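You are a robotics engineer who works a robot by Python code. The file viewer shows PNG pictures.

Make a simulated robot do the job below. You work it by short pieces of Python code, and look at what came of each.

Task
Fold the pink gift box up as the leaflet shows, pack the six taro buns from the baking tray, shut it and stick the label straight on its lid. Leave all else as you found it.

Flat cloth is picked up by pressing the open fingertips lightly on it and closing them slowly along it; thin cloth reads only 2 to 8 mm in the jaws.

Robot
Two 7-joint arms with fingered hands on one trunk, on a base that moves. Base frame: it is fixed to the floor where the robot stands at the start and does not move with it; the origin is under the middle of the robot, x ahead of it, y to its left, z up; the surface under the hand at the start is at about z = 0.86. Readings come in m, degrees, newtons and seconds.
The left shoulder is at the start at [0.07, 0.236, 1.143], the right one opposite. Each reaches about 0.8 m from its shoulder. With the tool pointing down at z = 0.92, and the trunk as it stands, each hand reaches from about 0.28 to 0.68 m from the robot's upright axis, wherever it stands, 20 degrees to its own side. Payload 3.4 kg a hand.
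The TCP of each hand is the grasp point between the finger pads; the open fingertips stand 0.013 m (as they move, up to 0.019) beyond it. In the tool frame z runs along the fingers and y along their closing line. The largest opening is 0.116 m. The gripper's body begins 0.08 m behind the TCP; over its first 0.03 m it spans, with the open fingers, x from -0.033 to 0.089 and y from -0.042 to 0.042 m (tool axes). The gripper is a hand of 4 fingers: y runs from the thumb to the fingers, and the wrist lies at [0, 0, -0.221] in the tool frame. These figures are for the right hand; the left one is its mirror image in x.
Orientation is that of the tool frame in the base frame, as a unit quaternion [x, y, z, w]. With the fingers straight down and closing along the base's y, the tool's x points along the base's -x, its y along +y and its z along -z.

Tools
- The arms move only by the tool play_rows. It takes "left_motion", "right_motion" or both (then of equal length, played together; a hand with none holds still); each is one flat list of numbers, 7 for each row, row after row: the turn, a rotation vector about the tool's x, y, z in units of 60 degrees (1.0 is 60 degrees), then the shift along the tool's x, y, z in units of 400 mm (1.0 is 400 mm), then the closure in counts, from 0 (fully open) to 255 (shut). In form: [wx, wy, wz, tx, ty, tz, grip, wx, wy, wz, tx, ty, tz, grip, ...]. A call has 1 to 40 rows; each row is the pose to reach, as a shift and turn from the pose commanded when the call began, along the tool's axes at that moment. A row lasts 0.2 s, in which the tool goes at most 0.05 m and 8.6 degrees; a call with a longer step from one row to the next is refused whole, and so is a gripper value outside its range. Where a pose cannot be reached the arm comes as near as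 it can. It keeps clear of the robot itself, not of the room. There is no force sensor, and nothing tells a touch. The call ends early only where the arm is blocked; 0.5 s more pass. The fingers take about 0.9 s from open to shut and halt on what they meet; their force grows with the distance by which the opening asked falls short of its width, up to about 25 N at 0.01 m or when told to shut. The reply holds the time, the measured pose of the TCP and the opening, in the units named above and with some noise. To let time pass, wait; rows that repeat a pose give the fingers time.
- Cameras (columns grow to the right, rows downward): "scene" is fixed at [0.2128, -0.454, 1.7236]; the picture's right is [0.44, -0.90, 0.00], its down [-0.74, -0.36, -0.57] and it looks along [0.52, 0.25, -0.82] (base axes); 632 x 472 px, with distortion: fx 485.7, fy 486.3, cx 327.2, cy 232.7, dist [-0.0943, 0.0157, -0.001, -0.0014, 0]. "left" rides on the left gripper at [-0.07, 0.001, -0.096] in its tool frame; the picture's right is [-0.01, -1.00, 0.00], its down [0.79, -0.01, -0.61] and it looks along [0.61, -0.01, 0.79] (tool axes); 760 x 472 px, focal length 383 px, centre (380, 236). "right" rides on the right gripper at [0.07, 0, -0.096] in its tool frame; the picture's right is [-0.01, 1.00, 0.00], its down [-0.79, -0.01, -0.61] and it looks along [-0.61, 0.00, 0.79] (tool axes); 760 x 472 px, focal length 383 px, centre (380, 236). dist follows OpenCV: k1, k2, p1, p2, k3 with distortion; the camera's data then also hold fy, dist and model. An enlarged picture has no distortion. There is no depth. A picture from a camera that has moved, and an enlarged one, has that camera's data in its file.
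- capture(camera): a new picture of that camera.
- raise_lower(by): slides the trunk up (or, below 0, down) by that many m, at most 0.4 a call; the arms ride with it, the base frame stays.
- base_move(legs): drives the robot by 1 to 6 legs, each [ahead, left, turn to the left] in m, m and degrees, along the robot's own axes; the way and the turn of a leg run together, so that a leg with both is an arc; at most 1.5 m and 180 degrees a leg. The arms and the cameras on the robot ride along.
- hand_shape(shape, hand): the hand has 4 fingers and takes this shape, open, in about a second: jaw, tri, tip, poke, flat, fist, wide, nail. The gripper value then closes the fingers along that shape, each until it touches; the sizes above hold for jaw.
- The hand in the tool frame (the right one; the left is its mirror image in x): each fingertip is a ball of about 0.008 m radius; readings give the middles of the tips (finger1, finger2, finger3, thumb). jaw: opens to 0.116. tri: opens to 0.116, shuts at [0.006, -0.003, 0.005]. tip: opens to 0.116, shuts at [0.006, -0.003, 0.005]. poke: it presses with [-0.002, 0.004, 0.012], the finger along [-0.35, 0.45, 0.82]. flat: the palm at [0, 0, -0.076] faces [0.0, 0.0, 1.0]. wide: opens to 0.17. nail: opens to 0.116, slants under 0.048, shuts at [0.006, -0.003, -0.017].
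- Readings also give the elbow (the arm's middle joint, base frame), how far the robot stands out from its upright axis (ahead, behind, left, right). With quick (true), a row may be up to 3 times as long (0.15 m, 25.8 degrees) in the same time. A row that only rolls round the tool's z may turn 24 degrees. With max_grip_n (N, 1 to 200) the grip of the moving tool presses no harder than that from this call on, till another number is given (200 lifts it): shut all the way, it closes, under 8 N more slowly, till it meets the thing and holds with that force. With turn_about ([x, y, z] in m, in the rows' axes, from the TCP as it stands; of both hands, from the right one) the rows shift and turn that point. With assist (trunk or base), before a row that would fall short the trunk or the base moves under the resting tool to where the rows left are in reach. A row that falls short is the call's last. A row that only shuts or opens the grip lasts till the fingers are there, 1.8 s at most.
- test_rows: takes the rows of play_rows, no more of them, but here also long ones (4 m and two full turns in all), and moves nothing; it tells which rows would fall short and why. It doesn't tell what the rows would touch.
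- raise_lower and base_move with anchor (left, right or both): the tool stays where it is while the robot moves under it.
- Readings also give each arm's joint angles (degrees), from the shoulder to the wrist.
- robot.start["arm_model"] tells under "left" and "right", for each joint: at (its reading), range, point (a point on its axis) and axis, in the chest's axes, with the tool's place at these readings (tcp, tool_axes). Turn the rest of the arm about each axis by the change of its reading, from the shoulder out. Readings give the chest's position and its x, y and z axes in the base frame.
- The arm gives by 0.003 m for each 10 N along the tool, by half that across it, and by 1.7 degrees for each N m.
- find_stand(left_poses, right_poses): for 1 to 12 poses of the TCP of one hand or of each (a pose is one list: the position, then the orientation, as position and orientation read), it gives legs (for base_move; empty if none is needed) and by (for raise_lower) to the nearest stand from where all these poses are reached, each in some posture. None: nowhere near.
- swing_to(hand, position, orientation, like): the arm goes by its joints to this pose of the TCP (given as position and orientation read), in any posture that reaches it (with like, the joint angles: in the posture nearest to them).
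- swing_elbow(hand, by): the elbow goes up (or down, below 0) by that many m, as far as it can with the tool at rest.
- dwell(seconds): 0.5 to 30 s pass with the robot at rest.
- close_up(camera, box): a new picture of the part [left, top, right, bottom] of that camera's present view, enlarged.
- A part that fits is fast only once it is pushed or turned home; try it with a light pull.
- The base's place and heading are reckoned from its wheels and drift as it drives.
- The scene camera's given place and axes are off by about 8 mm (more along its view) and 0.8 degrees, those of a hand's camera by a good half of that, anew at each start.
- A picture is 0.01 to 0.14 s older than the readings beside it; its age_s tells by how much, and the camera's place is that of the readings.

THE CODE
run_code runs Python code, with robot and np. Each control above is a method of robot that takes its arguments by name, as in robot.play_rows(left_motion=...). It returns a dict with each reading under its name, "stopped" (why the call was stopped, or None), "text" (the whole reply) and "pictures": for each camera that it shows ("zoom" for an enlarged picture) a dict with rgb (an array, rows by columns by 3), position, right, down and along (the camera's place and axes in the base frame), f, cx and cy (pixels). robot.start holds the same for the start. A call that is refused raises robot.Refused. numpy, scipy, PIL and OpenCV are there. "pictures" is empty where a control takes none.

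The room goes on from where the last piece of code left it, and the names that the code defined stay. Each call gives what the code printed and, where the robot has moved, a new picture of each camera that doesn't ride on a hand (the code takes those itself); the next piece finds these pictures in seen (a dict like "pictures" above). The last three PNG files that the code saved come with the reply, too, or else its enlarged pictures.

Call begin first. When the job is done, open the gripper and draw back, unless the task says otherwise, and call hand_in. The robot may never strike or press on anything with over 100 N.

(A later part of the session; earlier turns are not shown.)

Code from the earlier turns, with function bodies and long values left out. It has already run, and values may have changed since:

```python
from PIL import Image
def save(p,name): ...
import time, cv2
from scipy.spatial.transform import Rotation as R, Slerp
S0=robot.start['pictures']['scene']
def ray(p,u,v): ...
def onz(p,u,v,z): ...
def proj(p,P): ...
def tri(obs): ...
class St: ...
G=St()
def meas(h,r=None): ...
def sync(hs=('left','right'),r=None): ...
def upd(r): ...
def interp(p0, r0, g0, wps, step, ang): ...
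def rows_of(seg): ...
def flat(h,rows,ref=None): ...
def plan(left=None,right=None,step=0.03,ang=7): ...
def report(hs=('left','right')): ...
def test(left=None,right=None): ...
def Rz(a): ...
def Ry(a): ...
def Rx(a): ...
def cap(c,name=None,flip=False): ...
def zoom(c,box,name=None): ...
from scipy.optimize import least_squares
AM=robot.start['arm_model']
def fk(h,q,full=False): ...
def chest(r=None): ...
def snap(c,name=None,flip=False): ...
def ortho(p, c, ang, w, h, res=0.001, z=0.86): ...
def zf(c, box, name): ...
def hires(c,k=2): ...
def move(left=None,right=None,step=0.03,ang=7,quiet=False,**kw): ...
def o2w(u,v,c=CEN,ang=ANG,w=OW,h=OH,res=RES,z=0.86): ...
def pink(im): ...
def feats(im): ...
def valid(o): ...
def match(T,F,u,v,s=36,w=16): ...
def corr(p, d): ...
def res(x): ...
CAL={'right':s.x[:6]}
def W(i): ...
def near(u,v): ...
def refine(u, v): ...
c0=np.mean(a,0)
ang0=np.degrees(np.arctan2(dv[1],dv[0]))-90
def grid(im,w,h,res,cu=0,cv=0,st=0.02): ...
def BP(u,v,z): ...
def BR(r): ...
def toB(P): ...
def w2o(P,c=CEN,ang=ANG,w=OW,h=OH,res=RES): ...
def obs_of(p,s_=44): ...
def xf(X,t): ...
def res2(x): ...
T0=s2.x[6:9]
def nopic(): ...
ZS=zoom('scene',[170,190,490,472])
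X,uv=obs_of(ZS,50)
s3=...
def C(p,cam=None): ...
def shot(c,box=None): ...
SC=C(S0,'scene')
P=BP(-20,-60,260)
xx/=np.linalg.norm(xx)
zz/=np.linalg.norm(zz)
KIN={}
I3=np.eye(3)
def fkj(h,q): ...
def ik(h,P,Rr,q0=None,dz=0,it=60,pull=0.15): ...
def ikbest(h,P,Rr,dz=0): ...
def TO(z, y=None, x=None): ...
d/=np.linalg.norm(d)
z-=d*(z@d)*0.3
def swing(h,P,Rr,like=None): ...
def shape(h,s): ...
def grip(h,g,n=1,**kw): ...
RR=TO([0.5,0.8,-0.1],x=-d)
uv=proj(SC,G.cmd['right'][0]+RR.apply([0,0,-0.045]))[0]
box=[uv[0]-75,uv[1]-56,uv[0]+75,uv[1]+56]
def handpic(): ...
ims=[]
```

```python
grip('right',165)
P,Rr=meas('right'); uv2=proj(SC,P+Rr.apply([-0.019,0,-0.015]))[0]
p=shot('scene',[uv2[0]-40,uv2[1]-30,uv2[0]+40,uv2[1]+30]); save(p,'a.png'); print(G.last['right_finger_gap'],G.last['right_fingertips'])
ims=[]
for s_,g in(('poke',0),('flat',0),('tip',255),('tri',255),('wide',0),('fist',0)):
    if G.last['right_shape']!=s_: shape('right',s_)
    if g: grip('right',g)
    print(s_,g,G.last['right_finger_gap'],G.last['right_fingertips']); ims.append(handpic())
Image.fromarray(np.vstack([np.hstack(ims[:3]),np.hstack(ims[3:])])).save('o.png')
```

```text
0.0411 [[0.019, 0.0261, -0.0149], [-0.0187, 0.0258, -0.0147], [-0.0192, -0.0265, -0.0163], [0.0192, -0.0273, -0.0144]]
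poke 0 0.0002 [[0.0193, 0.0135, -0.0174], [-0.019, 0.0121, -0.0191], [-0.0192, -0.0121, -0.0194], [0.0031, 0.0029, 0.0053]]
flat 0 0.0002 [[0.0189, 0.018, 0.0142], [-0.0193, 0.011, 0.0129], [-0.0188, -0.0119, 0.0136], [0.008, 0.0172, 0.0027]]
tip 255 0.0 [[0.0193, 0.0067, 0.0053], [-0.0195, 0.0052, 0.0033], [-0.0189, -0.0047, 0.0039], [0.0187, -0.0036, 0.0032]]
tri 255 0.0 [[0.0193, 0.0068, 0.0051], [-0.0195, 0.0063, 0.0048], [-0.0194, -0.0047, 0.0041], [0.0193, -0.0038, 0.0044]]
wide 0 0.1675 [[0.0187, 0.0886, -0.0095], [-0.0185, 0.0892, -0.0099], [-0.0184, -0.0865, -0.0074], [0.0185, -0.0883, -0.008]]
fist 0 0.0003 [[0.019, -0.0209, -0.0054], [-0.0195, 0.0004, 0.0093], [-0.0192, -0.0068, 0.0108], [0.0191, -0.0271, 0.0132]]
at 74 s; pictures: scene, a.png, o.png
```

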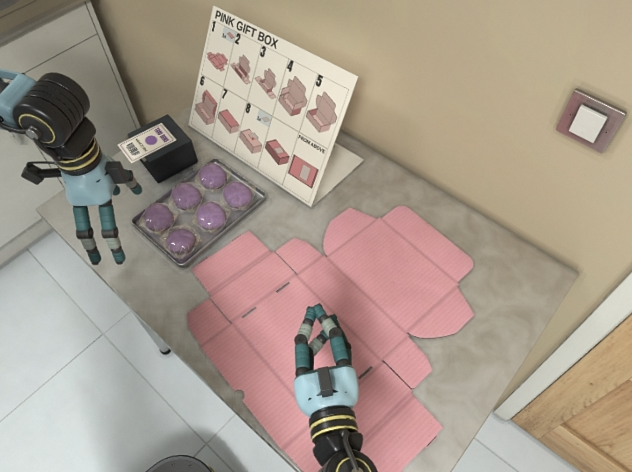

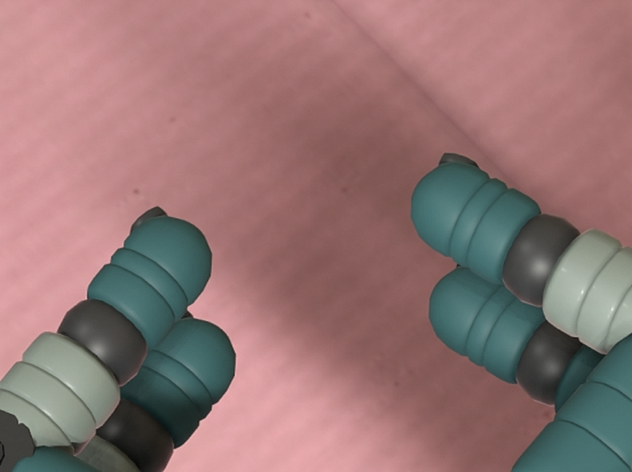

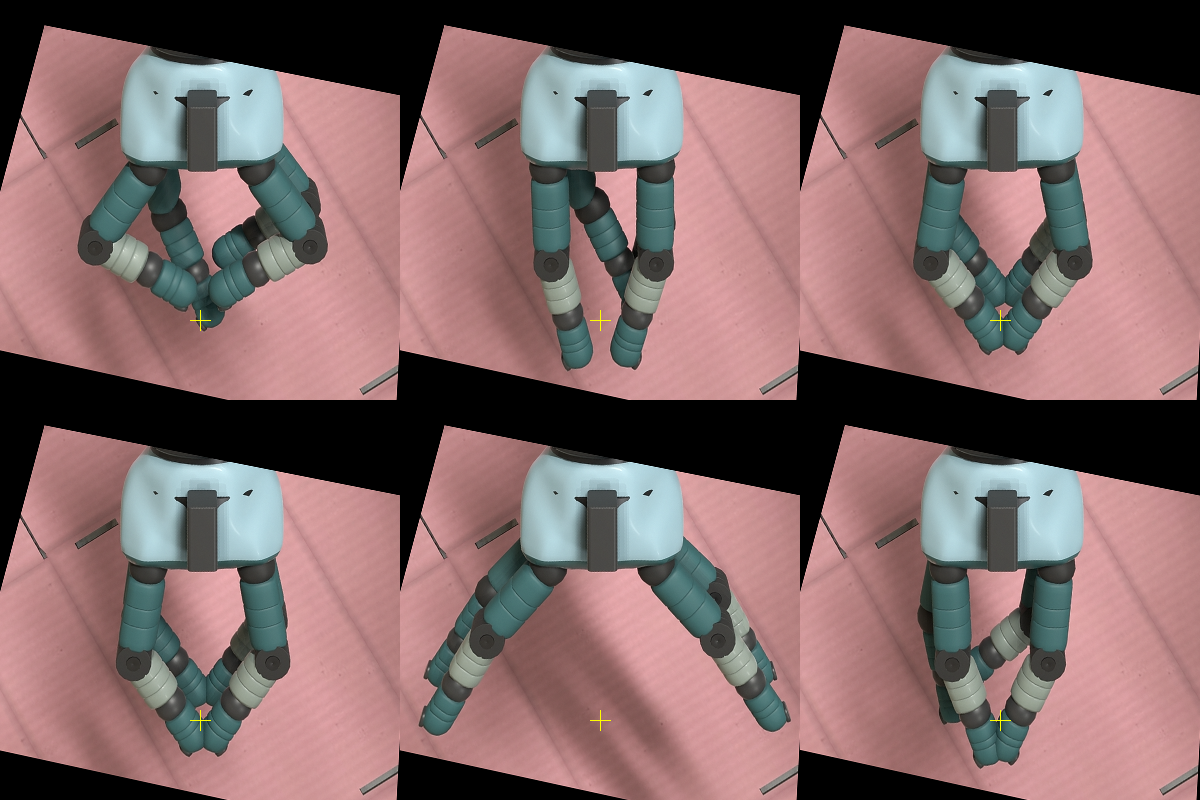

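```python
shape('right','jaw')
A=[]
for i in range(6):
    r=upd(robot.dwell(seconds=0.5)); A.append(np.r_[r['left_position'],r['right_position'],np.array(r['right_fingertips'])[0]])
A=np.array(A); print(A.mean(0)); print(A.std(0)*1000)
print(A.mean(0)[:3]-G.cmd['left'][0],A.mean(0)[3:6]-G.cmd['right'][0])
def tilt(az,t):
    # tool z leaning t degrees from straight down toward heading az (box frame)
    return np.array([np.sin(np.radians(t))*np.cos(np.radians(az)),np.sin(np.radians(t))*np.sin(np.radians(az)),-np.cos(np.radians(t))])
for dz in(0,-0.1,-0.2):
  for nm,h,P,z,y in(('front','right',(-140,-60,10),tilt(0,25),[1,0,0]),('rside','right',(0,-260,10),tilt(90,25),[0,1,0]),('rlid','right',(200,-170,10),tilt(90,25),[0,1,0]),('hold','left',(0,40,10),tilt(0,0),[1,0,0])):
    for sg in(1,-1):
        o=ikbest(h,BP(*P),TO(z,y=sg*np.array(y)),dz); print(dz,nm,sg,o[0] if o else None)
nopic()
```

```text
[ 0.4823  0.0448  1.1128  0.4829 -0.3002  1.0633  0.0191  0.0661  0.0045]
[0.     0.     0.     0.     0.0373 0.0471 0.     0.     0.    ]
[-0.0014  0.0022 -0.0002] [0.0001 0.0003 0.0003]
0 front 1 (45, array([ 32,  27, -89,  97,   8, -70,  87]), array([-307., -334.,  322.]))
0 front -1 (47, array([  42,   27, -100,   97,   13,  -68,  -85]), array([-278., -332.,  342.]))
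0 rside 1 (35, array([  35,   20,  -20,   37,   55,  -74, -103]), array([-274., -318.,  339.]))
0 rside -1 (35, array([ 43,  30, -59,  37, -90,  63, -99]), array([-262., -348.,  366.]))
0 rlid 1 None
0 rlid -1 None
0 hold 1 (13, array([  56,  -10,  -90,   20, -109,   61, -146]), array([-230.,  165.,  387.]))
0 hold -1 (13, array([  53,  -10,  -78,   20, -120,   63,   33]), array([-233.,  164.,  384.]))
-0.1 front 1 (28, array([ -4,  13, -44, 116, -11, -86,  45]), array([-442., -278.,  166.]))
-0.1 front -1 (28, array([ 38,  33, -85, 116,  16, -85, -96]), array([-291., -357.,  246.]))
-0.1 rside 1 (51, array([ 53,  48, -73,  67, -82,  64,  98]), array([-276., -418.,  322.]))
-0.1 rside -1 (50, array([ 52,  48, -71,  67, -83,  65, -82]), array([-278., -417.,  318.]))
-0.1 rlid 1 None
-0.1 rlid -1 None
-0.1 hold 1 (31, array([  65,    8,  -90,   58, -109,   74, -128]), array([-200.,  252.,  322.]))
-0.1 hold -1 (31, array([  58,    8,  -77,   58, -121,   80,   49]), array([-212.,  248.,  298.]))
-0.2 front 1 (15, array([  75,   33, -104,  129, -138,   86,  -78]), array([-210., -359.,  267.]))
-0.2 front -1 (15, array([  59,   35,  -90,  129, -146,   94,   92]), array([-238., -365.,  213.]))
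-0.2 rside 1 (41, array([ 58,  56, -67,  80, -82,  74, 108]), array([-288., -444.,  254.]))
-0.2 rside -1 (41, array([ 60,  56, -69,  80, -81,  74, -72]), array([-287., -445.,  258.]))
-0.2 rlid 1 None
-0.2 rlid -1 None
-0.2 hold 1 (34, array([  79,   14,  -94,   71,  -98,   81, -122]), array([-183.,  278.,  283.]))
-0.2 hold -1 (35, array([ 81,  14, -96,  71, -96,  80,  58]), array([-182.,  278.,  289.]))
at 78 s; pictures: scene, n.png
```

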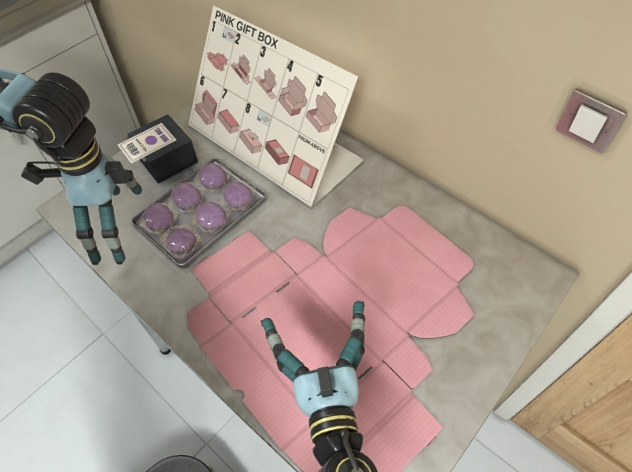

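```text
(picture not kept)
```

```python
def trunk(by,**kw):
    r=upd(robot.raise_lower(by=by,**kw))
    if r['stopped']: print('STOPPED',r['stopped'])
    if 'anchor' not in kw:
        for h in('left','right'): G.cmd[h][0]=G.cmd[h][0]+[0,0,by]
    report(); print('chest',toB(chest()[0]))
RS=TO(tilt(0,25),y=[-1,0,0])
swing('right',BP(-140,-80,260),RS,[38,33,-85,116,16,-85,-96])
LH=TO([0,0,-1],y=[0,1,0])
swing('left',BP(10,120,260),LH,[70,20,-85,70,-105,80,-30])
trunk(-0.13)
shape('right','nail'); grip('right',165); grip('left',255)
print(G.last['left_fingertips'],G.last['right_fingertips'])
```

```text
R p [ 0.3637 -0.2737  1.1238] err mm [-0.4  0.1  0.8] angerr [ 0.  -0.1  0.1] gap 0.1162 j [ 62  39 -83 136  42 -99 -89] elb [ 0.16 -0.52  1.29]
L p [ 0.5785 -0.1455  1.1241] err mm [ 0.2 -0.5  1.1] angerr [ 0.2  0.2 -0.1] gap 0.1162 j [ 80  29 -86  82 -98  88 -37] elb [0.47 0.14 1.36]
L p [ 0.578  -0.1449  0.9943] err mm [-0.3  0.1  1.3] angerr [ 0.   0.2 -0. ] gap 0.1162 j [ 81  29 -87  82 -97  88 -37] elb [0.47 0.14 1.23]
R p [ 0.3645 -0.2739  0.9927] err mm [ 0.4 -0.1 -0.3] angerr [ 0.   0.1 -0. ] gap 0.1162 j [  62   38  -83  136   42 -100  -89] elb [ 0.16 -0.52  1.16]
chest [-512.9507   -2.3237  404.4   ]
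[[-0.018, 0.0069, 0.0053], [0.0189, 0.0051, 0.0038], [0.019, -0.005, 0.0037], [-0.0182, -0.002, 0.0038]] [[0.0183, 0.0268, -0.0148], [-0.0194, 0.0264, -0.0154], [-0.0194, -0.0265, -0.015], [0.0189, -0.0261, -0.0162]]
at 92 s; pictures: scene
```

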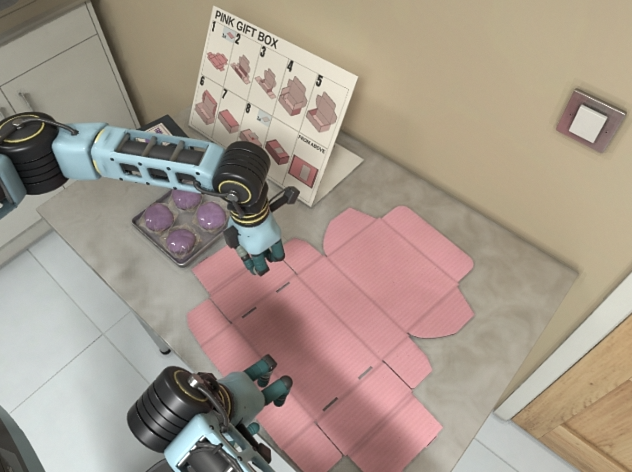

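```python
grip('left',100); print(G.last['left_finger_gap'],G.last['left_fingertips'])
move(left=[(BP(10,65,60),LH),(BP(10,65,24),LH)])
def tipsB(h):
    P,Rr=meas(h); return np.array([toB(P+Rr.apply(t)) for t in G.last[h+'_fingertips']])
prev=None
for z in range(24,12,-1):
    move(left=[(BP(10,65,z),LH)],quiet=True)
    print(z,np.round(toB(meas('left')[0]),1),np.round(tipsB('left')[:,2],1),np.round(np.array(G.last['left_fingertips'])[:,1]*1000,1),G.last['left_finger_gap'])
    if toB(meas('left')[0])[2]-z>3: break
p=shot('left'); save(p,'l.png')
```

```text
0.0701 [[-0.019, 0.0424, 0.0049], [0.0191, 0.0424, 0.0055], [0.0191, -0.0432, 0.0052], [-0.0189, -0.0428, 0.0044]]
L p [ 0.5566 -0.1959  0.8875] err mm [-1.   0.1  0.5] angerr [ 0.2  0.2 -0. ] gap 0.0701 j [  72   16  -92   68 -104   77  -37] elb [0.45 0.08 1.19]
24 [ 9.9 65.6 23.2] [18.3 17.8 18.  18.7] [ 43.6  42.4 -43.2 -42.8] 0.0701
23 [10.3 65.8 22.7] [17.8 17.3 17.5 18.2] [ 43.6  42.4 -43.2 -42.8] 0.0701
22 [10.  64.6 22. ] [17.1 16.6 16.8 17.5] [ 43.6  42.4 -43.2 -42.8] 0.0701
21 [ 8.8 65.2 21.5] [16.6 16.1 16.3 17. ] [ 43.6  42.4 -43.2 -42.8] 0.0701
20 [ 8.7 65.2 21.4] [16.5 16.  16.2 16.9] [ 43.6  42.4 -43.2 -42.8] 0.0701
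19 [ 8.8 65.4 19. ] [14.1 13.6 13.8 14.5] [ 43.6  42.4 -43.2 -42.8] 0.0701
18 [ 8.9 65.3 18.8] [13.9 13.4 13.6 14.3] [ 43.6  42.4 -43.2 -42.8] 0.0701
17 [ 9.3 63.2 17.4] [12.5 12.  12.2 12.9] [ 43.6  42.4 -43.2 -42.8] 0.0701
16 [10.  65.  17.4] [12.5 12.  12.2 12.9] [ 43.6  42.4 -43.2 -42.8] 0.0701
15 [10.  65.  17.2] [12.3 11.8 12.  12.7] [ 43.6  42.4 -43.2 -42.8] 0.0701
14 [ 8.6 63.4 13.8] [8.9 8.4 8.6 9.3] [ 43.6  42.4 -43.2 -42.8] 0.0701
13 [ 8.7 63.5 13.7] [8.8 8.3 8.5 9.2] [ 43.6  42.4 -43.2 -42.8] 0.0701
at 101 s; pictures: scene, l.png
```

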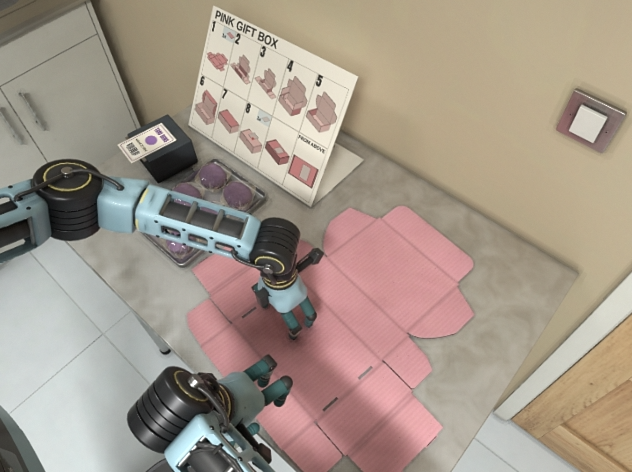

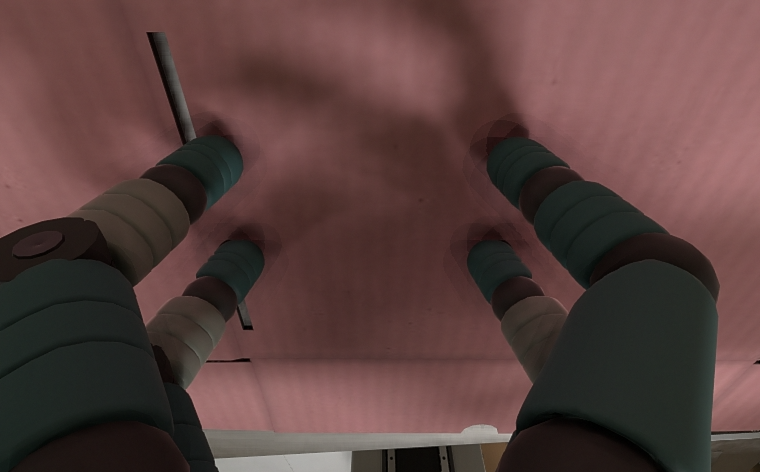

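```python
def gray(p): return cv2.cvtColor(np.asarray(p['rgb']).astype(np.uint8),cv2.COLOR_RGB2GRAY).astype(np.float32)
def tmatch(T,F):
    m=cv2.matchTemplate(F,T,cv2.TM_CCOEFF_NORMED); j,i=np.unravel_index(m.argmax(),m.shape)
    try:
        du=0.5*(m[j,i-1]-m[j,i+1])/(m[j,i-1]-2*m[j,i]+m[j,i+1]); dv=0.5*(m[j-1,i]-m[j+1,i])/(m[j-1,i]-2*m[j,i]+m[j+1,i])
    except: du=dv=0
    return np.array([i+du,j+dv]),m[j,i]
move(left=[(BP(10,65,17),LH)],quiet=True)
bx=[100,0,290,118]; g0=gray(zoom('left',bx)); 
T=None
for z in range(17,7,-1):
    move(left=[(BP(10,65,z),LH)],quiet=True); g=gray(zoom('left',bx))
    if T is None:
        ys,xs=np.where(g[:330]<0.45*np.median(g)); y0=ys.min(); x0=int(xs[ys<y0+8].mean()); T=g[y0-30:y0+40,x0-50:x0+50]; print(x0,y0)
    uv,sc=tmatch(T,g)
    print(z,np.round(uv,1),round(float(sc),2),np.round(toB(meas('left')[0]),1),np.round(np.array(G.last['left_fingertips'])[:,1]*1000,1),G.last['left_finger_gap'])
    if z<17 and np.linalg.norm(uv-puv)<3 and z<13: break
    puv=uv
p=shot('left'); save(p,'l.png')
```

```text
219 123
17 [169.  93.] 1.0 [ 8.3 64.8 16. ] [ 43.5  42.4 -43.2 -42.8] 0.0699
16 [174.2  94.9] 1.0 [ 9.1 63.9 15.7] [ 43.5  42.4 -43.2 -42.8] 0.0699
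15 [178.2 100.8] 1.0 [10.5 64.2 16.1] [ 43.5  42.4 -43.2 -42.8] 0.0699
14 [163.7 106.7] 0.99 [ 9.2 63.7 13.4] [ 43.5  42.4 -43.2 -42.8] 0.0699
13 [161.8 115.1] 0.99 [10.6 65.2 12.4] [ 43.5  42.4 -43.2 -42.8] 0.0696
12 [159.2 117.1] 0.99 [10.6 65.4 12.4] [ 43.5  42.4 -43.2 -42.8] 0.0696
11 [163.9 116.9] 0.99 [10.6 65.4 12.3] [ 43.5  42.4 -43.2 -42.8] 0.0696
10 [156.6 117. ] 0.99 [10.6 65.1 12.3] [ 43.5  42.4 -43.2 -42.8] 0.0695
9 [154.  117.1] 0.99 [10.6 65.1 12.2] [ 43.5  42.4 -43.2 -42.8] 0.0694
at 105 s; pictures: scene, l.png
```

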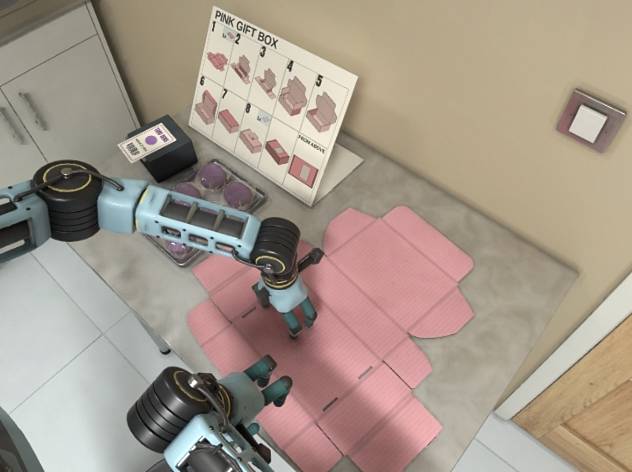

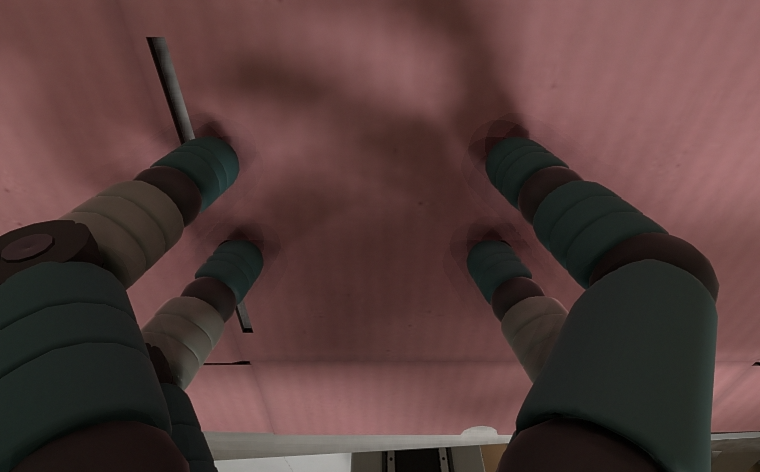

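```python
G.zt=0.860
for h in('left','right'): CAL[h]=CAL[h]+np.r_[0,0,0,0,-0.61*0.0032,0.79*0.0032]
CAL['scene']=CAL['scene']+np.r_[0,0,0,np.c_[S0['right'],S0['down'],S0['along']].T@[0,0,-0.0032]]
SC=C(S0,'scene')
move(left=[(BP(10,65,13),LH)])
def at(Pb,Rr,off):  # TCP so that tool point off (m) is at box point Pb (mm)
    return BP(*Pb)-Rr.apply(off)
NT=np.array([0,0.0265,-0.0152])
move(right=[(at((-162,-40,50),RS,NT),RS),(at((-162,-40,12),RS,NT),RS)])
print(np.round(tipsB('right'),1))
p=shot('right'); im=np.asarray(p['rgb']).astype(np.uint8).copy()
P,Rr=meas('right')
for t in G.last['right_fingertips']:
    Q=P+Rr.apply(t); u,v=proj(p,Q)[0]; cv2.circle(im,(int(u),int(v)),int(0.008*p['f']/((Q-p['position'])@p['along'])),(255,255,0),1)
for a,b in (((-151,-120),(-151,120)),((-79,-120),(-79,120))):
    q=proj(p,[BP(*a,3),BP(*b,3)]) if a[0]==0 else proj(p,[BP(a[0],-70,3),BP(*b,3)]); cv2.line(im,tuple(q[0].astype(int)),tuple(q[1].astype(int)),(0,0,255),1)
Image.fromarray(im).save('r.png')
```

```text
L p [ 0.5582 -0.1959  0.8755] err mm [0.6 0.1 2.5] angerr [-0.3  0.1 -0. ] gap 0.0713 j [  71   15  -92   66 -104   76  -38] elb [0.45 0.08 1.18]
R p [ 0.385  -0.2408  0.8699] err mm [-2.  -0.8  0.5] angerr [ 0.   0.1 -0. ] gap 0.0412 j [ 53  29 -95 117  26 -86 -87] elb [ 0.17 -0.48  1.11]
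[[-163.6  -59.8   12.1]
 [-163.5  -22.1   12.7]
 [-115.3  -22.1   34.6]
 [-116.2  -60.4   35.6]]
at 108 s; pictures: scene, r.png
```

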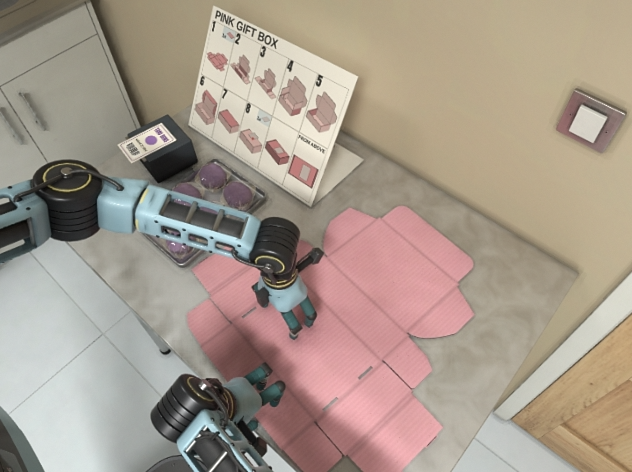

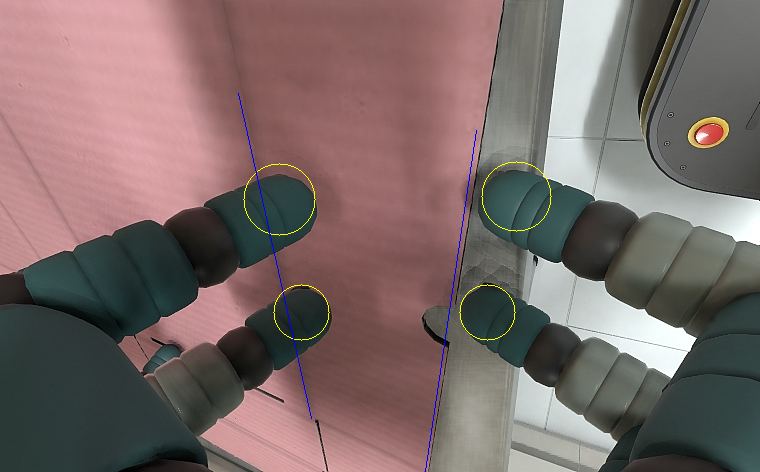

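```python
ims=[]
for u,z in((-162,8),(-157,8),(-152,8),(-146,8)):
    move(right=[(at((u,-40,z),RS,NT),RS)],step=0.003,quiet=True)
    print(u,z,np.round(tipsB('right')[:2],1).tolist(),G.last['right_finger_gap'])
    ims.append(cv2.resize(np.asarray(zoom('right',[380,160,680,380])['rgb']).astype(np.uint8),None,fx=0.7,fy=0.7,interpolation=cv2.INTER_AREA))
def mont(ims,n=2,name='o.png'):
    ims=[np.asarray(i['rgb'] if isinstance(i,dict) else i).astype(np.uint8) for i in ims]
    h=max(i.shape[0] for i in ims); w=max(i.shape[1] for i in ims)
    ims=[np.pad(i,((0,h-i.shape[0]),(0,w-i.shape[1]),(0,0))) for i in ims]
    while len(ims)%n: ims.append(np.zeros_like(ims[0]))
    Image.fromarray(np.vstack([np.hstack(ims[i:i+n]) for i in range(0,len(ims),n)])).save(name)
mont(ims)
```

```text
-162 8 [[-162.8, -57.5, 8.4], [-162.7, -19.8, 9.0]] 0.0412
-157 8 [[-158.2, -57.6, 10.0], [-158.5, -20.1, 10.5]] 0.0406
-152 8 [[-154.3, -58.1, 7.7], [-154.2, -19.8, 8.8]] 0.0405
-146 8 [[-149.6, -58.4, 8.6], [-149.7, -20.1, 9.8]] 0.0408
at 112 s; pictures: scene, o.png
```

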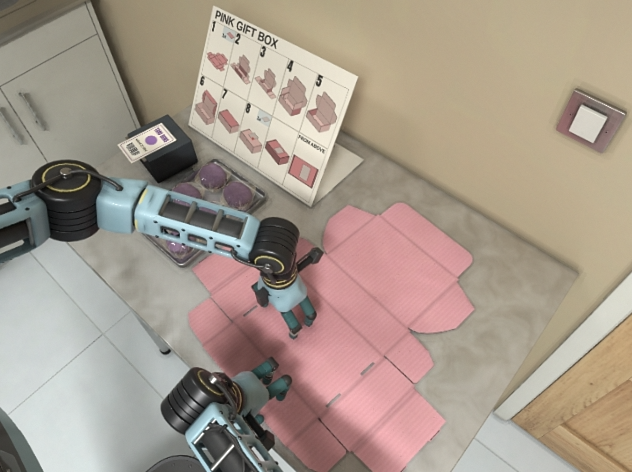

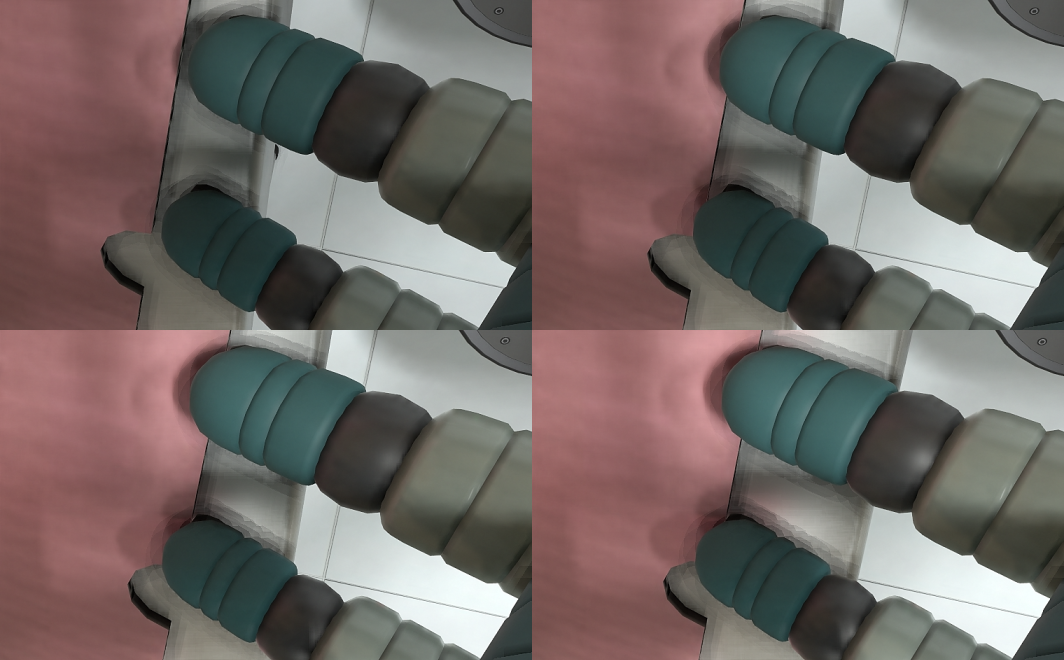

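```python
ims=[]
for u,z in((-146,12),(-145.5,17),(-144,25)):
    move(right=[(at((u,-40,z),RS,NT),RS)],step=0.002,quiet=True)
    print(u,z,np.round(tipsB('right')[:2],1).tolist(),G.last['right_finger_gap'])
    ims.append(cv2.resize(np.asarray(zoom('right',[380,160,680,380])['rgb']).astype(np.uint8),None,fx=0.7,fy=0.7,interpolation=cv2.INTER_AREA))
ims.append(cv2.resize(np.asarray(cap('left')['rgb']).astype(np.uint8),None,fx=0.7,fy=0.7,interpolation=cv2.INTER_AREA))
mont(ims)
```

```text
-146 12 [[-146.6, -58.3, 11.5], [-146.5, -20.0, 12.6]] 0.0412
-145.5 17 [[-145.3, -58.0, 15.9], [-146.2, -20.3, 17.7]] 0.0408
-144 25 [[-143.4, -58.4, 25.2], [-144.3, -20.7, 26.9]] 0.0408
at 116 s; pictures: scene, o.png
```

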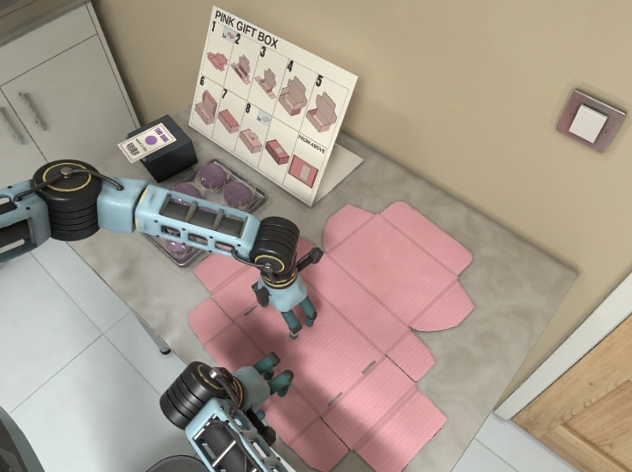

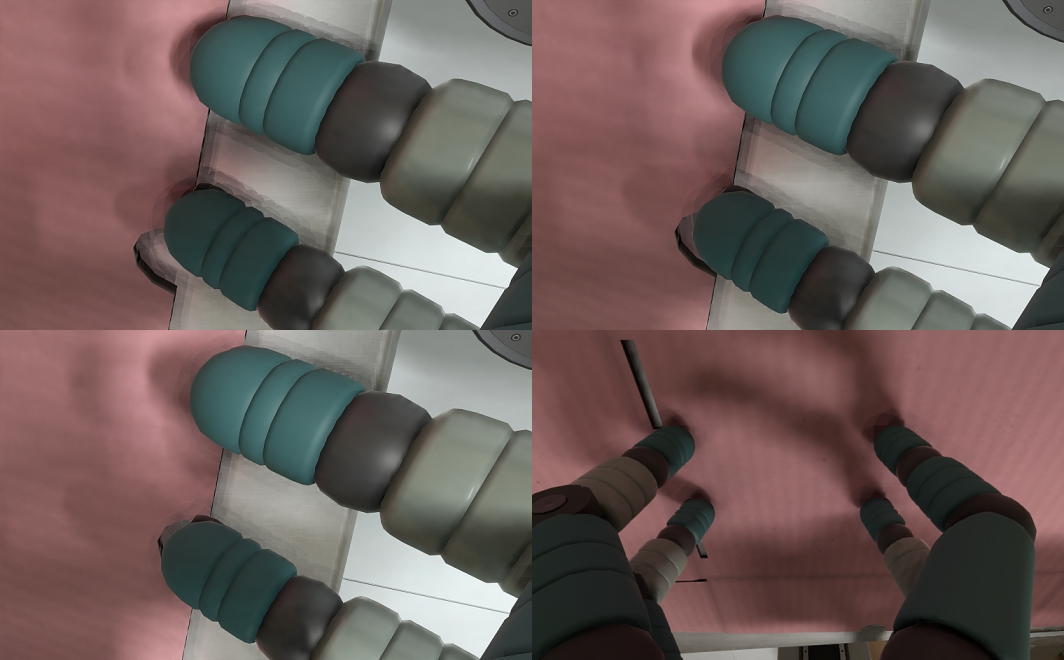

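```python
TH=2.8
def mir(pl,su,sv): return [(su*u,sv*v) for u,v in pl]
PAN={}
def addp(n,par,axis,pos,sgn,poly): PAN[n]=dict(par=par,axis=axis,pos=pos,sgn=sgn,poly=np.array(poly,float))
addp('floor',None,None,0,0,[(-79,-123),(79,-123),(79,123),(-79,123)])
addp('F','floor','u',-79,-1,[(-79,-120),(-151,-120),(-151,-10),(-144,-7),(-141,0),(-144,7),(-151,10),(-151,120),(-79,120)])
addp('B','floor','u',79,1,[(79,-120),(151,-120),(151,120),(79,120)])
addp('lid','B','u',151,1,[(151,-112),(305,-112),(305,112),(151,112)])
addp('tuck','lid','u',305,1,[(305,-107),(352,-107),(362,-104),(369,-97),(372,-87),(372,87),(369,97),(362,104),(352,107),(305,107)])
ear=[(82,120),(82,190),(86,194),(133,194),(146,168),(149,120)]
for n,sv in(('L',1),('R',-1)):
    addp('eF'+n,'F','v',120*sv,sv,mir(ear,-1,sv)); addp('eB'+n,'B','v',120*sv,sv,mir(ear,1,sv))
    addp('d'+n,'lid','v',112*sv,sv,mir([(153,112),(157,128),(168,144),(190,161),(218,175),(277,175),(298,112)],1,sv))
    addp('s'+n,'floor','v',123*sv,sv,mir([(-80,123),(80,123),(80,196),(-80,196)],1,sv))
    addp('t'+n,'s'+n,'v',196*sv,sv,mir([(-76,196),(76,196),(76,202.5),(-76,202.5)],1,sv))
    addp('i'+n,'t'+n,'v',202.5*sv,sv,mir([(-76,202.5),(76,202.5),(73,273.5),(56,273.5),(54,276.5),(29,276.5),(27,273.5),(-27,273.5),(-29,276.5),(-54,276.5),(-56,273.5),(-73,273.5)],1,sv))
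SLOTS=[mir([(25,114),(58,114),(58,119),(25,119)],su,sv) for su in(1,-1) for sv in(1,-1)]
ST={k:0.0 for k in PAN if k!='floor'}; ST.update(x=G.c[0]*1000,y=G.c[1]*1000,a=G.a,z=0.0,pitch=0.0,roll=0.0)
def frames(st):
    # flat coords (u,v,w) mm, w=0 mid-thickness -> world m
    R0=(Rz(st['a'])*Ry(st['pitch'])*Rx(st['roll'])).as_matrix()/1000; T={'floor':(R0,np.array([st['x']/1000,st['y']/1000,G.zt+(TH/2+st['z'])/1000]))}
    for n,p in PAN.items():
        if n=='floor': continue
        a=np.radians(st[n])*p['sgn']; c,s_=np.cos(a),np.sin(a)
        if p['axis']=='u': M=np.array([[c,0,-s_],[0,1,0],[s_,0,c]]); o=np.array([p['pos'],0,0.])
        else: M=np.array([[1,0,0],[0,c,-s_],[0,s_,c]]); o=np.array([0,p['pos'],0.])
        Rp,tp=T[p['par']]; T[n]=(Rp@M,Rp@(o-M@o)+tp)
    return T
def pw(T,n,uv,w=0):
    uv=np.atleast_2d(np.array(uv,float)); 
    if uv.shape[1]==2: uv=np.c_[uv,np.full(len(uv),w)]
    return uv@T[n][0].T+T[n][1]
def dens(poly,st=6):
    o=[]
    for a,b in zip(poly,np.roll(poly,-1,0)):
        n=max(1,int(np.linalg.norm(b-a)/st)); o+=[a+(b-a)*k/n for k in range(n)]
    return np.array(o)
def overlay(p,st=None,only=None,col=(0,255,0),tips=()):
    st=st or ST; T=frames(st); im=np.ascontiguousarray(np.asarray(p['rgb']).astype(np.uint8))
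    L=[(n,PAN[n]['poly']) for n in PAN if only is None or n in only]+([('floor',np.array(s_,float)) for s_ in SLOTS] if only is None or 'floor' in only else [])
    for n,pl in L:
        X=pw(T,n,dens(pl),TH/2); ok=(X-p['position'])@p['along']>0.02; q=proj(p,X)
        for i in range(len(q)):
            j=(i+1)%len(q)
            if ok[i] and ok[j] and np.abs(q[[i,j]]).max()<5000: cv2.line(im,tuple((q[i]*16).astype(int)),tuple((q[j]*16).astype(int)),col,1,cv2.LINE_AA,4)
    return im
def setframe(st=None):
    st=st or ST; G.c=np.array([st['x']/1000,st['y']/1000,G.zt]); G.a=st['a']
def masks(p):
    im=np.asarray(p['rgb']).astype(np.float32)+1; s_=im.sum(-1); r,g,b=im[...,0]/s_,im[...,1]/s_,im[...,2]/s_
    pk=((r-g)>0.055)&(b>g-0.035)&(r>b+0.04)&(s_>90)
    rob=((g>r+0.012)&(b>r+0.012))|(s_<150)
    rob=cv2.morphologyEx(rob.astype(np.uint8),cv2.MORPH_OPEN,np.ones((5,5),np.uint8))
    rob=cv2.dilate(cv2.morphologyEx(rob,cv2.MORPH_CLOSE,np.ones((25,25),np.uint8)),np.ones((11,11),np.uint8))>0
    return pk,rob
def render(p,st,ss=1):
    T=frames(st); Hh,Ww=p['rgb'].shape[:2]; im=np.zeros((Hh,Ww),np.uint8)
    for n in PAN:
        X=pw(T,n,PAN[n]['poly'],TH/2 if n=='floor' else TH/4); zc=(X-p['position'])@p['along']
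        if zc.min()<0.02:
            X=pw(T,n,dens(PAN[n]['poly'],4)); X=X[(X-p['position'])@p['along']>0.02]
            if len(X)<3: continue
        cv2.fillPoly(im,[np.round(np.clip(proj(p,X),-8000,8000)*16).astype(np.int32)],255,cv2.LINE_AA,4)
    return im.astype(np.float32)/255
def fitsil(ps,keys,st=None,sig=(8,3,1.5)):
    st=dict(st or ST); M=[masks(p) for p in ps]
    for sg in sig:
        tg=[cv2.GaussianBlur(m[0].astype(np.float32),(0,0),sg) for m in M]; ok=[cv2.dilate(m[1].astype(np.uint8),np.ones((int(sg*3)+1,)*2,np.uint8))[::2,::2]==0 for m in M]
        def f(x):
            s_=dict(st); s_.update(zip(keys,x)); return np.concatenate([(cv2.GaussianBlur(render(p,s_),(0,0),sg)-t)[::2,::2][o] for p,t,o in zip(ps,tg,ok)])
        x=np.array([st[k] for k in keys],float)
        for it in range(6):
            r0=f(x); J=np.array([(f(x+e*0.5)-f(x-e*0.5)) for e in np.eye(len(x))]).T; w=1/(1+(r0/0.5)**2)
            dx=-np.linalg.solve((J.T*w)@J+1e-3*np.eye(len(x)),(J.T*w)@r0); x+=np.clip(dx,-8,8)
            if np.abs(dx).max()<0.05: break
        st.update(zip(keys,x))
    print({k:round(float(st[k]),1) for k in keys}); return st
def fitpts(obs,keys,st=None):
    st=dict(st or ST)
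    def f(x):
        s_=dict(st); s_.update(zip(keys,x)); T=frames(s_); return np.concatenate([proj(p,pw(T,n,uv,TH/2))[0]-px for p,n,uv,px in obs])
    s_=least_squares(f,[st[k] for k in keys]); st.update(zip(keys,s_.x)); print({k:round(float(st[k]),1) for k in keys},np.round(s_.fun,1)); return st
move(right=[(at((-200,-200,120),RS,NT),RS)])
SB=[170,190,490,472]
p=shot('scene',SB); t=time.time(); ST=fitsil([p],['x','y','a']); print(time.time()-t)
Image.fromarray(overlay(p)).save('o.png')
```

```text
STOPPED: None [('right hand out of reach, approached as far as the arm can', 'row 6 (row 6: joint 4 at its end (1 is at the shoulder); short by 0.014 m and 0.0 degrees)')]
R p [ 0.3167 -0.3471  0.9557] err mm [ 25.2  26.8 -21.7] angerr [ 0.1 -0.1  0.1] gap 0.0408 j [ 58  62 -89 144  35 -84 -94] elb [ 0.06 -0.56  1.19]
{'x': 533.4, 'y': -252.8, 'a': -20.8}
0.667266845703125
at 117 s; pictures: scene, o.png
```

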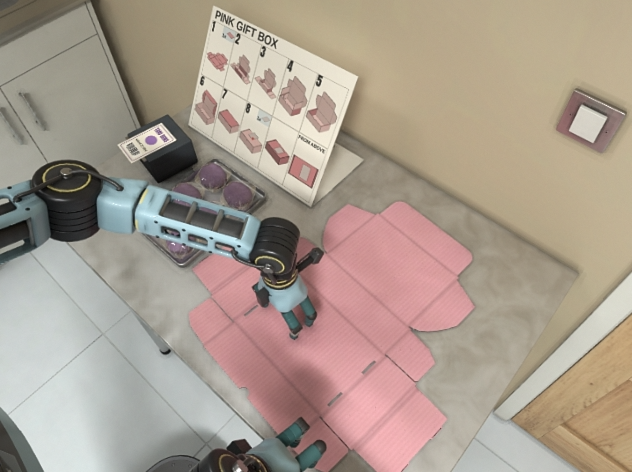

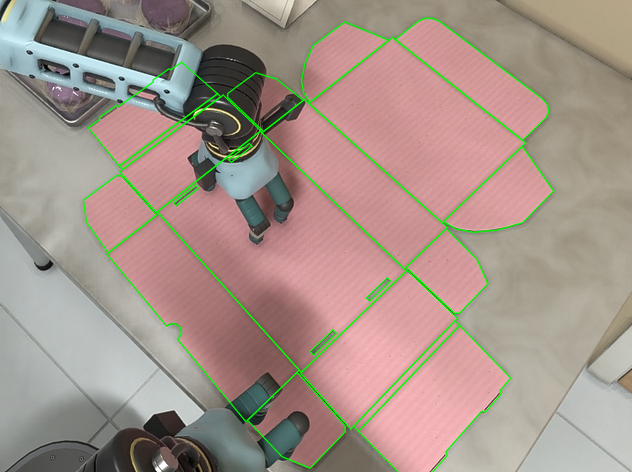

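```python
cB=c0+np.array([T0[0],T0[1],0]); aB=ang0+np.degrees(T0[2])
def B0(u,v,z=0): return np.array([cB[0],cB[1],G.zt])+Rz(aB).apply([u/1000,v/1000,z/1000])
TAB=[B0(-197,185),B0(-127,-346),B0(370,-280)]
def rel(h,du=0,dv=0,dz=0): return G.cmd[h][0]+Rz(G.a).apply([du/1000,dv/1000,dz/1000])
move(left=[(rel('left',0,0,12),None)],quiet=True)
move(left=[(BP(40,10,28),LH),(BP(40,10,13),LH)],step=0.015)
move(left=[(rel('left',-52,-40,0),None)],step=0.006)
p=shot('scene',SB); st=dict(ST); d_=Rz(G.a).apply([-52,-40,0]); st['x']+=d_[0]; st['y']+=d_[1]
ST=fitsil([p],['x','y','a'],st,sig=(14,6,2)); Image.fromarray(overlay(p)).save('o.png')
print(st['x'],st['y'])
```

```text
L p [ 0.5639 -0.2581  0.8766] err mm [-0.8  0.1  3.6] angerr [ 0.   0.  -0.1] gap 0.0712 j [  71   -4  -91   38 -102   75  -47] elb [ 0.42 -0.    1.18]
L p [ 0.5036 -0.2768  0.8763] err mm [ 2.1 -1.1  3.3] angerr [-0.4 -0.   0.2] gap 0.0711 j [  70   -1  -93   55 -105   76  -32] elb [0.42 0.01 1.18]
{'x': 533.0, 'y': -253.2, 'a': -20.8}
470.2094087345646 -270.2877025283315
at 123 s; pictures: scene, o.png
```

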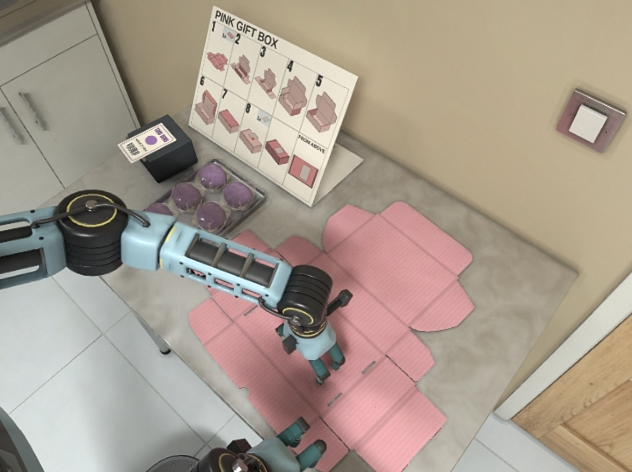

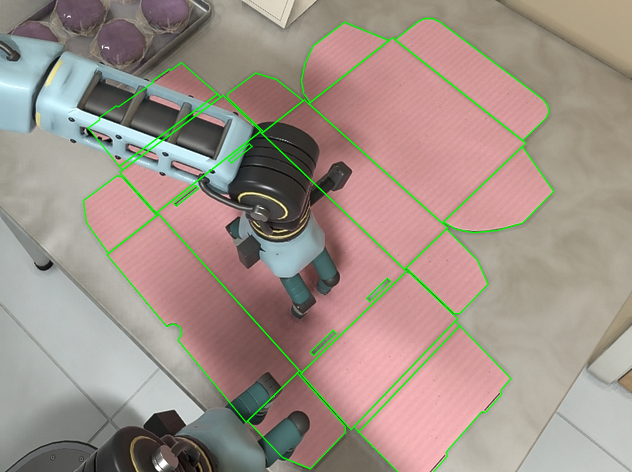

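```python
move(left=[(rel('left',0,0,15),None)],quiet=True)
move(left=[(BP(30,30,30),LH,20),(BP(30,30,30),LH,20,3)],step=0.015); print(G.last['left_fingertips'])
move(left=[(BP(30,30,13.5),LH)],step=0.005); print(G.last['left_fingertips'])
move(left=[(rel('left',-25,-20,0),None)],step=0.004); print(G.last['left_fingertips'])
p=shot('scene',SB); ST=fitsil([p],['x','y','a'],sig=(14,6,2)); Image.fromarray(overlay(p)).save('o.png')
```

```text
L p [ 0.5633 -0.2376  0.8904] err mm [ 0.3 -1.7  0.4] angerr [ 0.2  0.2 -0. ] gap 0.1085 j [  73    5  -92   52 -102   77  -41] elb [0.44 0.03 1.19]
[[-0.019, 0.0625, 0.0054], [0.0191, 0.0608, 0.0058], [0.0188, -0.0613, 0.0054], [-0.0192, -0.0616, 0.005]]
L p [ 0.5649 -0.2357  0.8753] err mm [1.9 0.2 1.8] angerr [ 0.   0.2 -0. ] gap 0.1067 j [  71    4  -92   50 -102   76  -43] elb [0.43 0.03 1.18]
[[-0.019, 0.0625, 0.0054], [0.0191, 0.0608, 0.0058], [0.0188, -0.0613, 0.0054], [-0.0185, -0.0617, 0.0039]]
L p [ 0.5327 -0.2444  0.8753] err mm [0.4 0.6 1.8] angerr [ 0.2  0.2 -0.1] gap 0.1087 j [  71    5  -93   58 -104   76  -36] elb [0.44 0.04 1.18]
[[-0.019, 0.0625, 0.0054], [0.019, 0.062, 0.0054], [0.0188, -0.0613, 0.0054], [-0.0187, -0.062, 0.005]]
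{'x': 525.1, 'y': -254.9, 'a': -20.6}
at 130 s; pictures: scene, o.png
```

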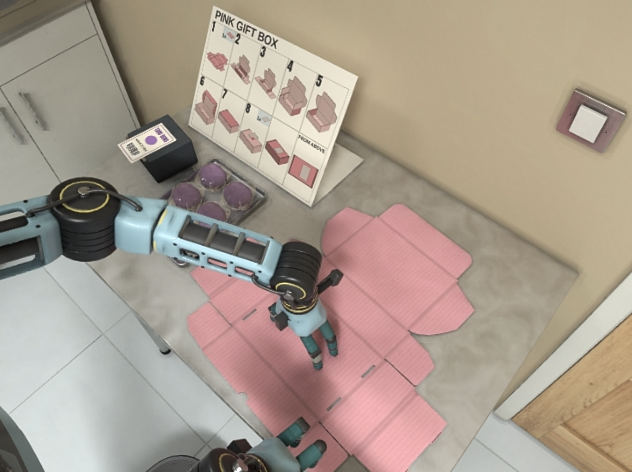

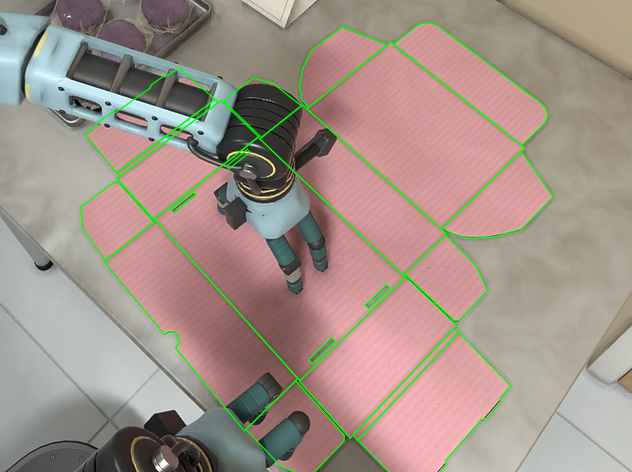

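```python
def rep(): 
    p=shot('scene',SB); return p
x0=np.array([ST['x'],ST['y']])
move(left=[(rel('left',0,0,-3),None)],step=0.003); print(G.last['left_fingertips'])
move(left=[(rel('left',-20,-15,0),None)],step=0.003); print(G.last['left_fingertips'])
p=shot('scene',SB); ST=fitsil([p],['x','y','a'],sig=(14,6,2)); print(Rz(-G.a).apply([ST['x']-x0[0],ST['y']-x0[1],0]))
q=shot('left'); mont([overlay(p),q])
```

```text
L p [ 0.5323 -0.2451  0.8734] err mm [ 0.  -0.1  2.9] angerr [-0.1 -0.1 -0. ] gap 0.1069 j [  71    5  -93   57 -104   76  -36] elb [0.43 0.03 1.18]
[[-0.0187, 0.0616, 0.0034], [0.0194, 0.0622, 0.0039], [0.0188, -0.0613, 0.0054], [-0.0174, -0.0621, 0.0048]]
L p [ 0.5098 -0.2514  0.8747] err mm [1.7 0.  4.2] angerr [-0.  -0.1 -0. ] gap 0.108 j [  71    5  -94   62 -105   76  -31] elb [0.44 0.03 1.18]
[[-0.0188, 0.0605, 0.0049], [0.0195, 0.062, 0.0049], [0.0188, -0.0613, 0.0054], [-0.0187, -0.061, 0.0046]]
{'x': 518.4, 'y': -257.1, 'a': -20.2}
[-5.4228 -4.6283  0.    ]
at 133 s; pictures: scene, o.png
```

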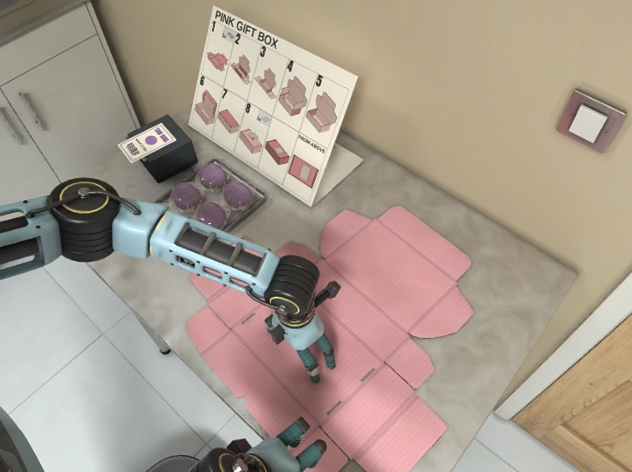

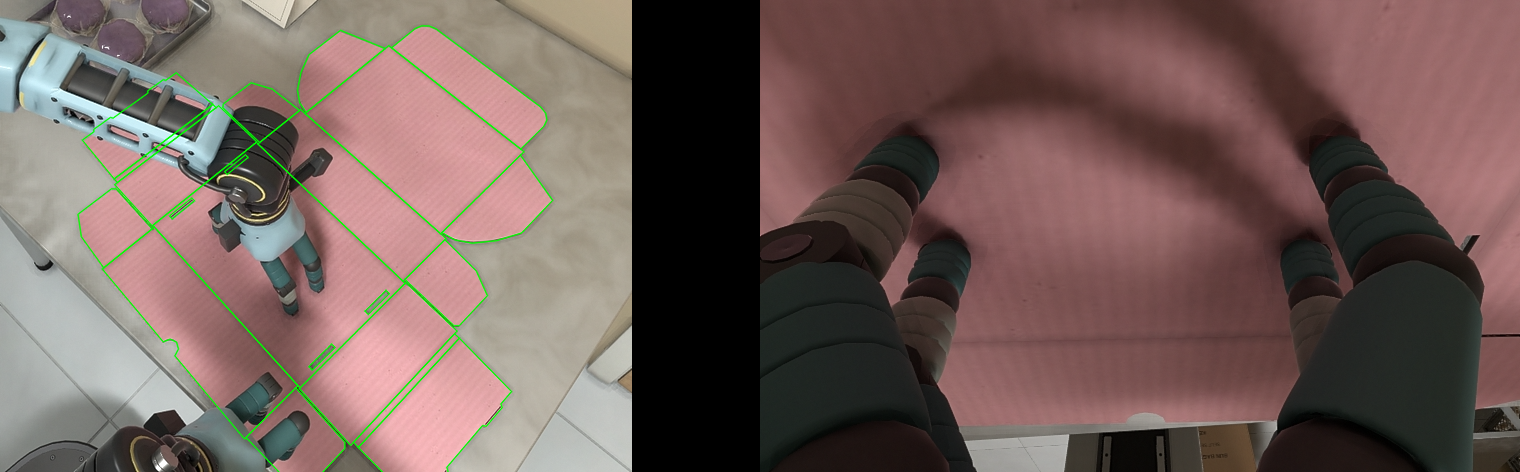

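```python
setframe()
def edge_u(v):
    a,b=toB(TAB[0]),toB(TAB[1]); return a[0]+(b[0]-a[0])*(v-a[1])/(b[1]-a[1])
def edge_v(u):
    a,b=toB(TAB[1]),toB(TAB[2]); return a[1]+(b[1]-a[1])*(u-a[0])/(b[0]-a[0])
print([(v,round(edge_u(v),1)) for v in(-190,-120,-100,-60,0,120)],edge_v(0))
RS=TO(tilt(0,25),y=[-1,0,0])
move(right=[(at((-172,-95,50),RS,NT),RS)])
p=shot('right'); im=overlay(p); q=proj(p,[BP(edge_u(-130),-130,0),BP(edge_u(100),100,0)]); cv2.line(im,tuple(q[0].astype(int)),tuple(q[1].astype(int)),(0,0,255),1)
Image.fromarray(im).save('r.png')
```

```text
[(-190, np.float64(-149.2)), (-120, np.float64(-156.0)), (-100, np.float64(-158.0)), (-60, np.float64(-161.9)), (0, np.float64(-167.8)), (120, np.float64(-179.5))] -321.88706675162217
R p [ 0.3506 -0.2973  0.9076] err mm [-2.1  0.1  0.2] angerr [-0.   0.4 -0.2] gap 0.0408 j [ 55  45 -92 132  29 -86 -92] elb [ 0.12 -0.53  1.15]
at 134 s; pictures: scene, r.png
```

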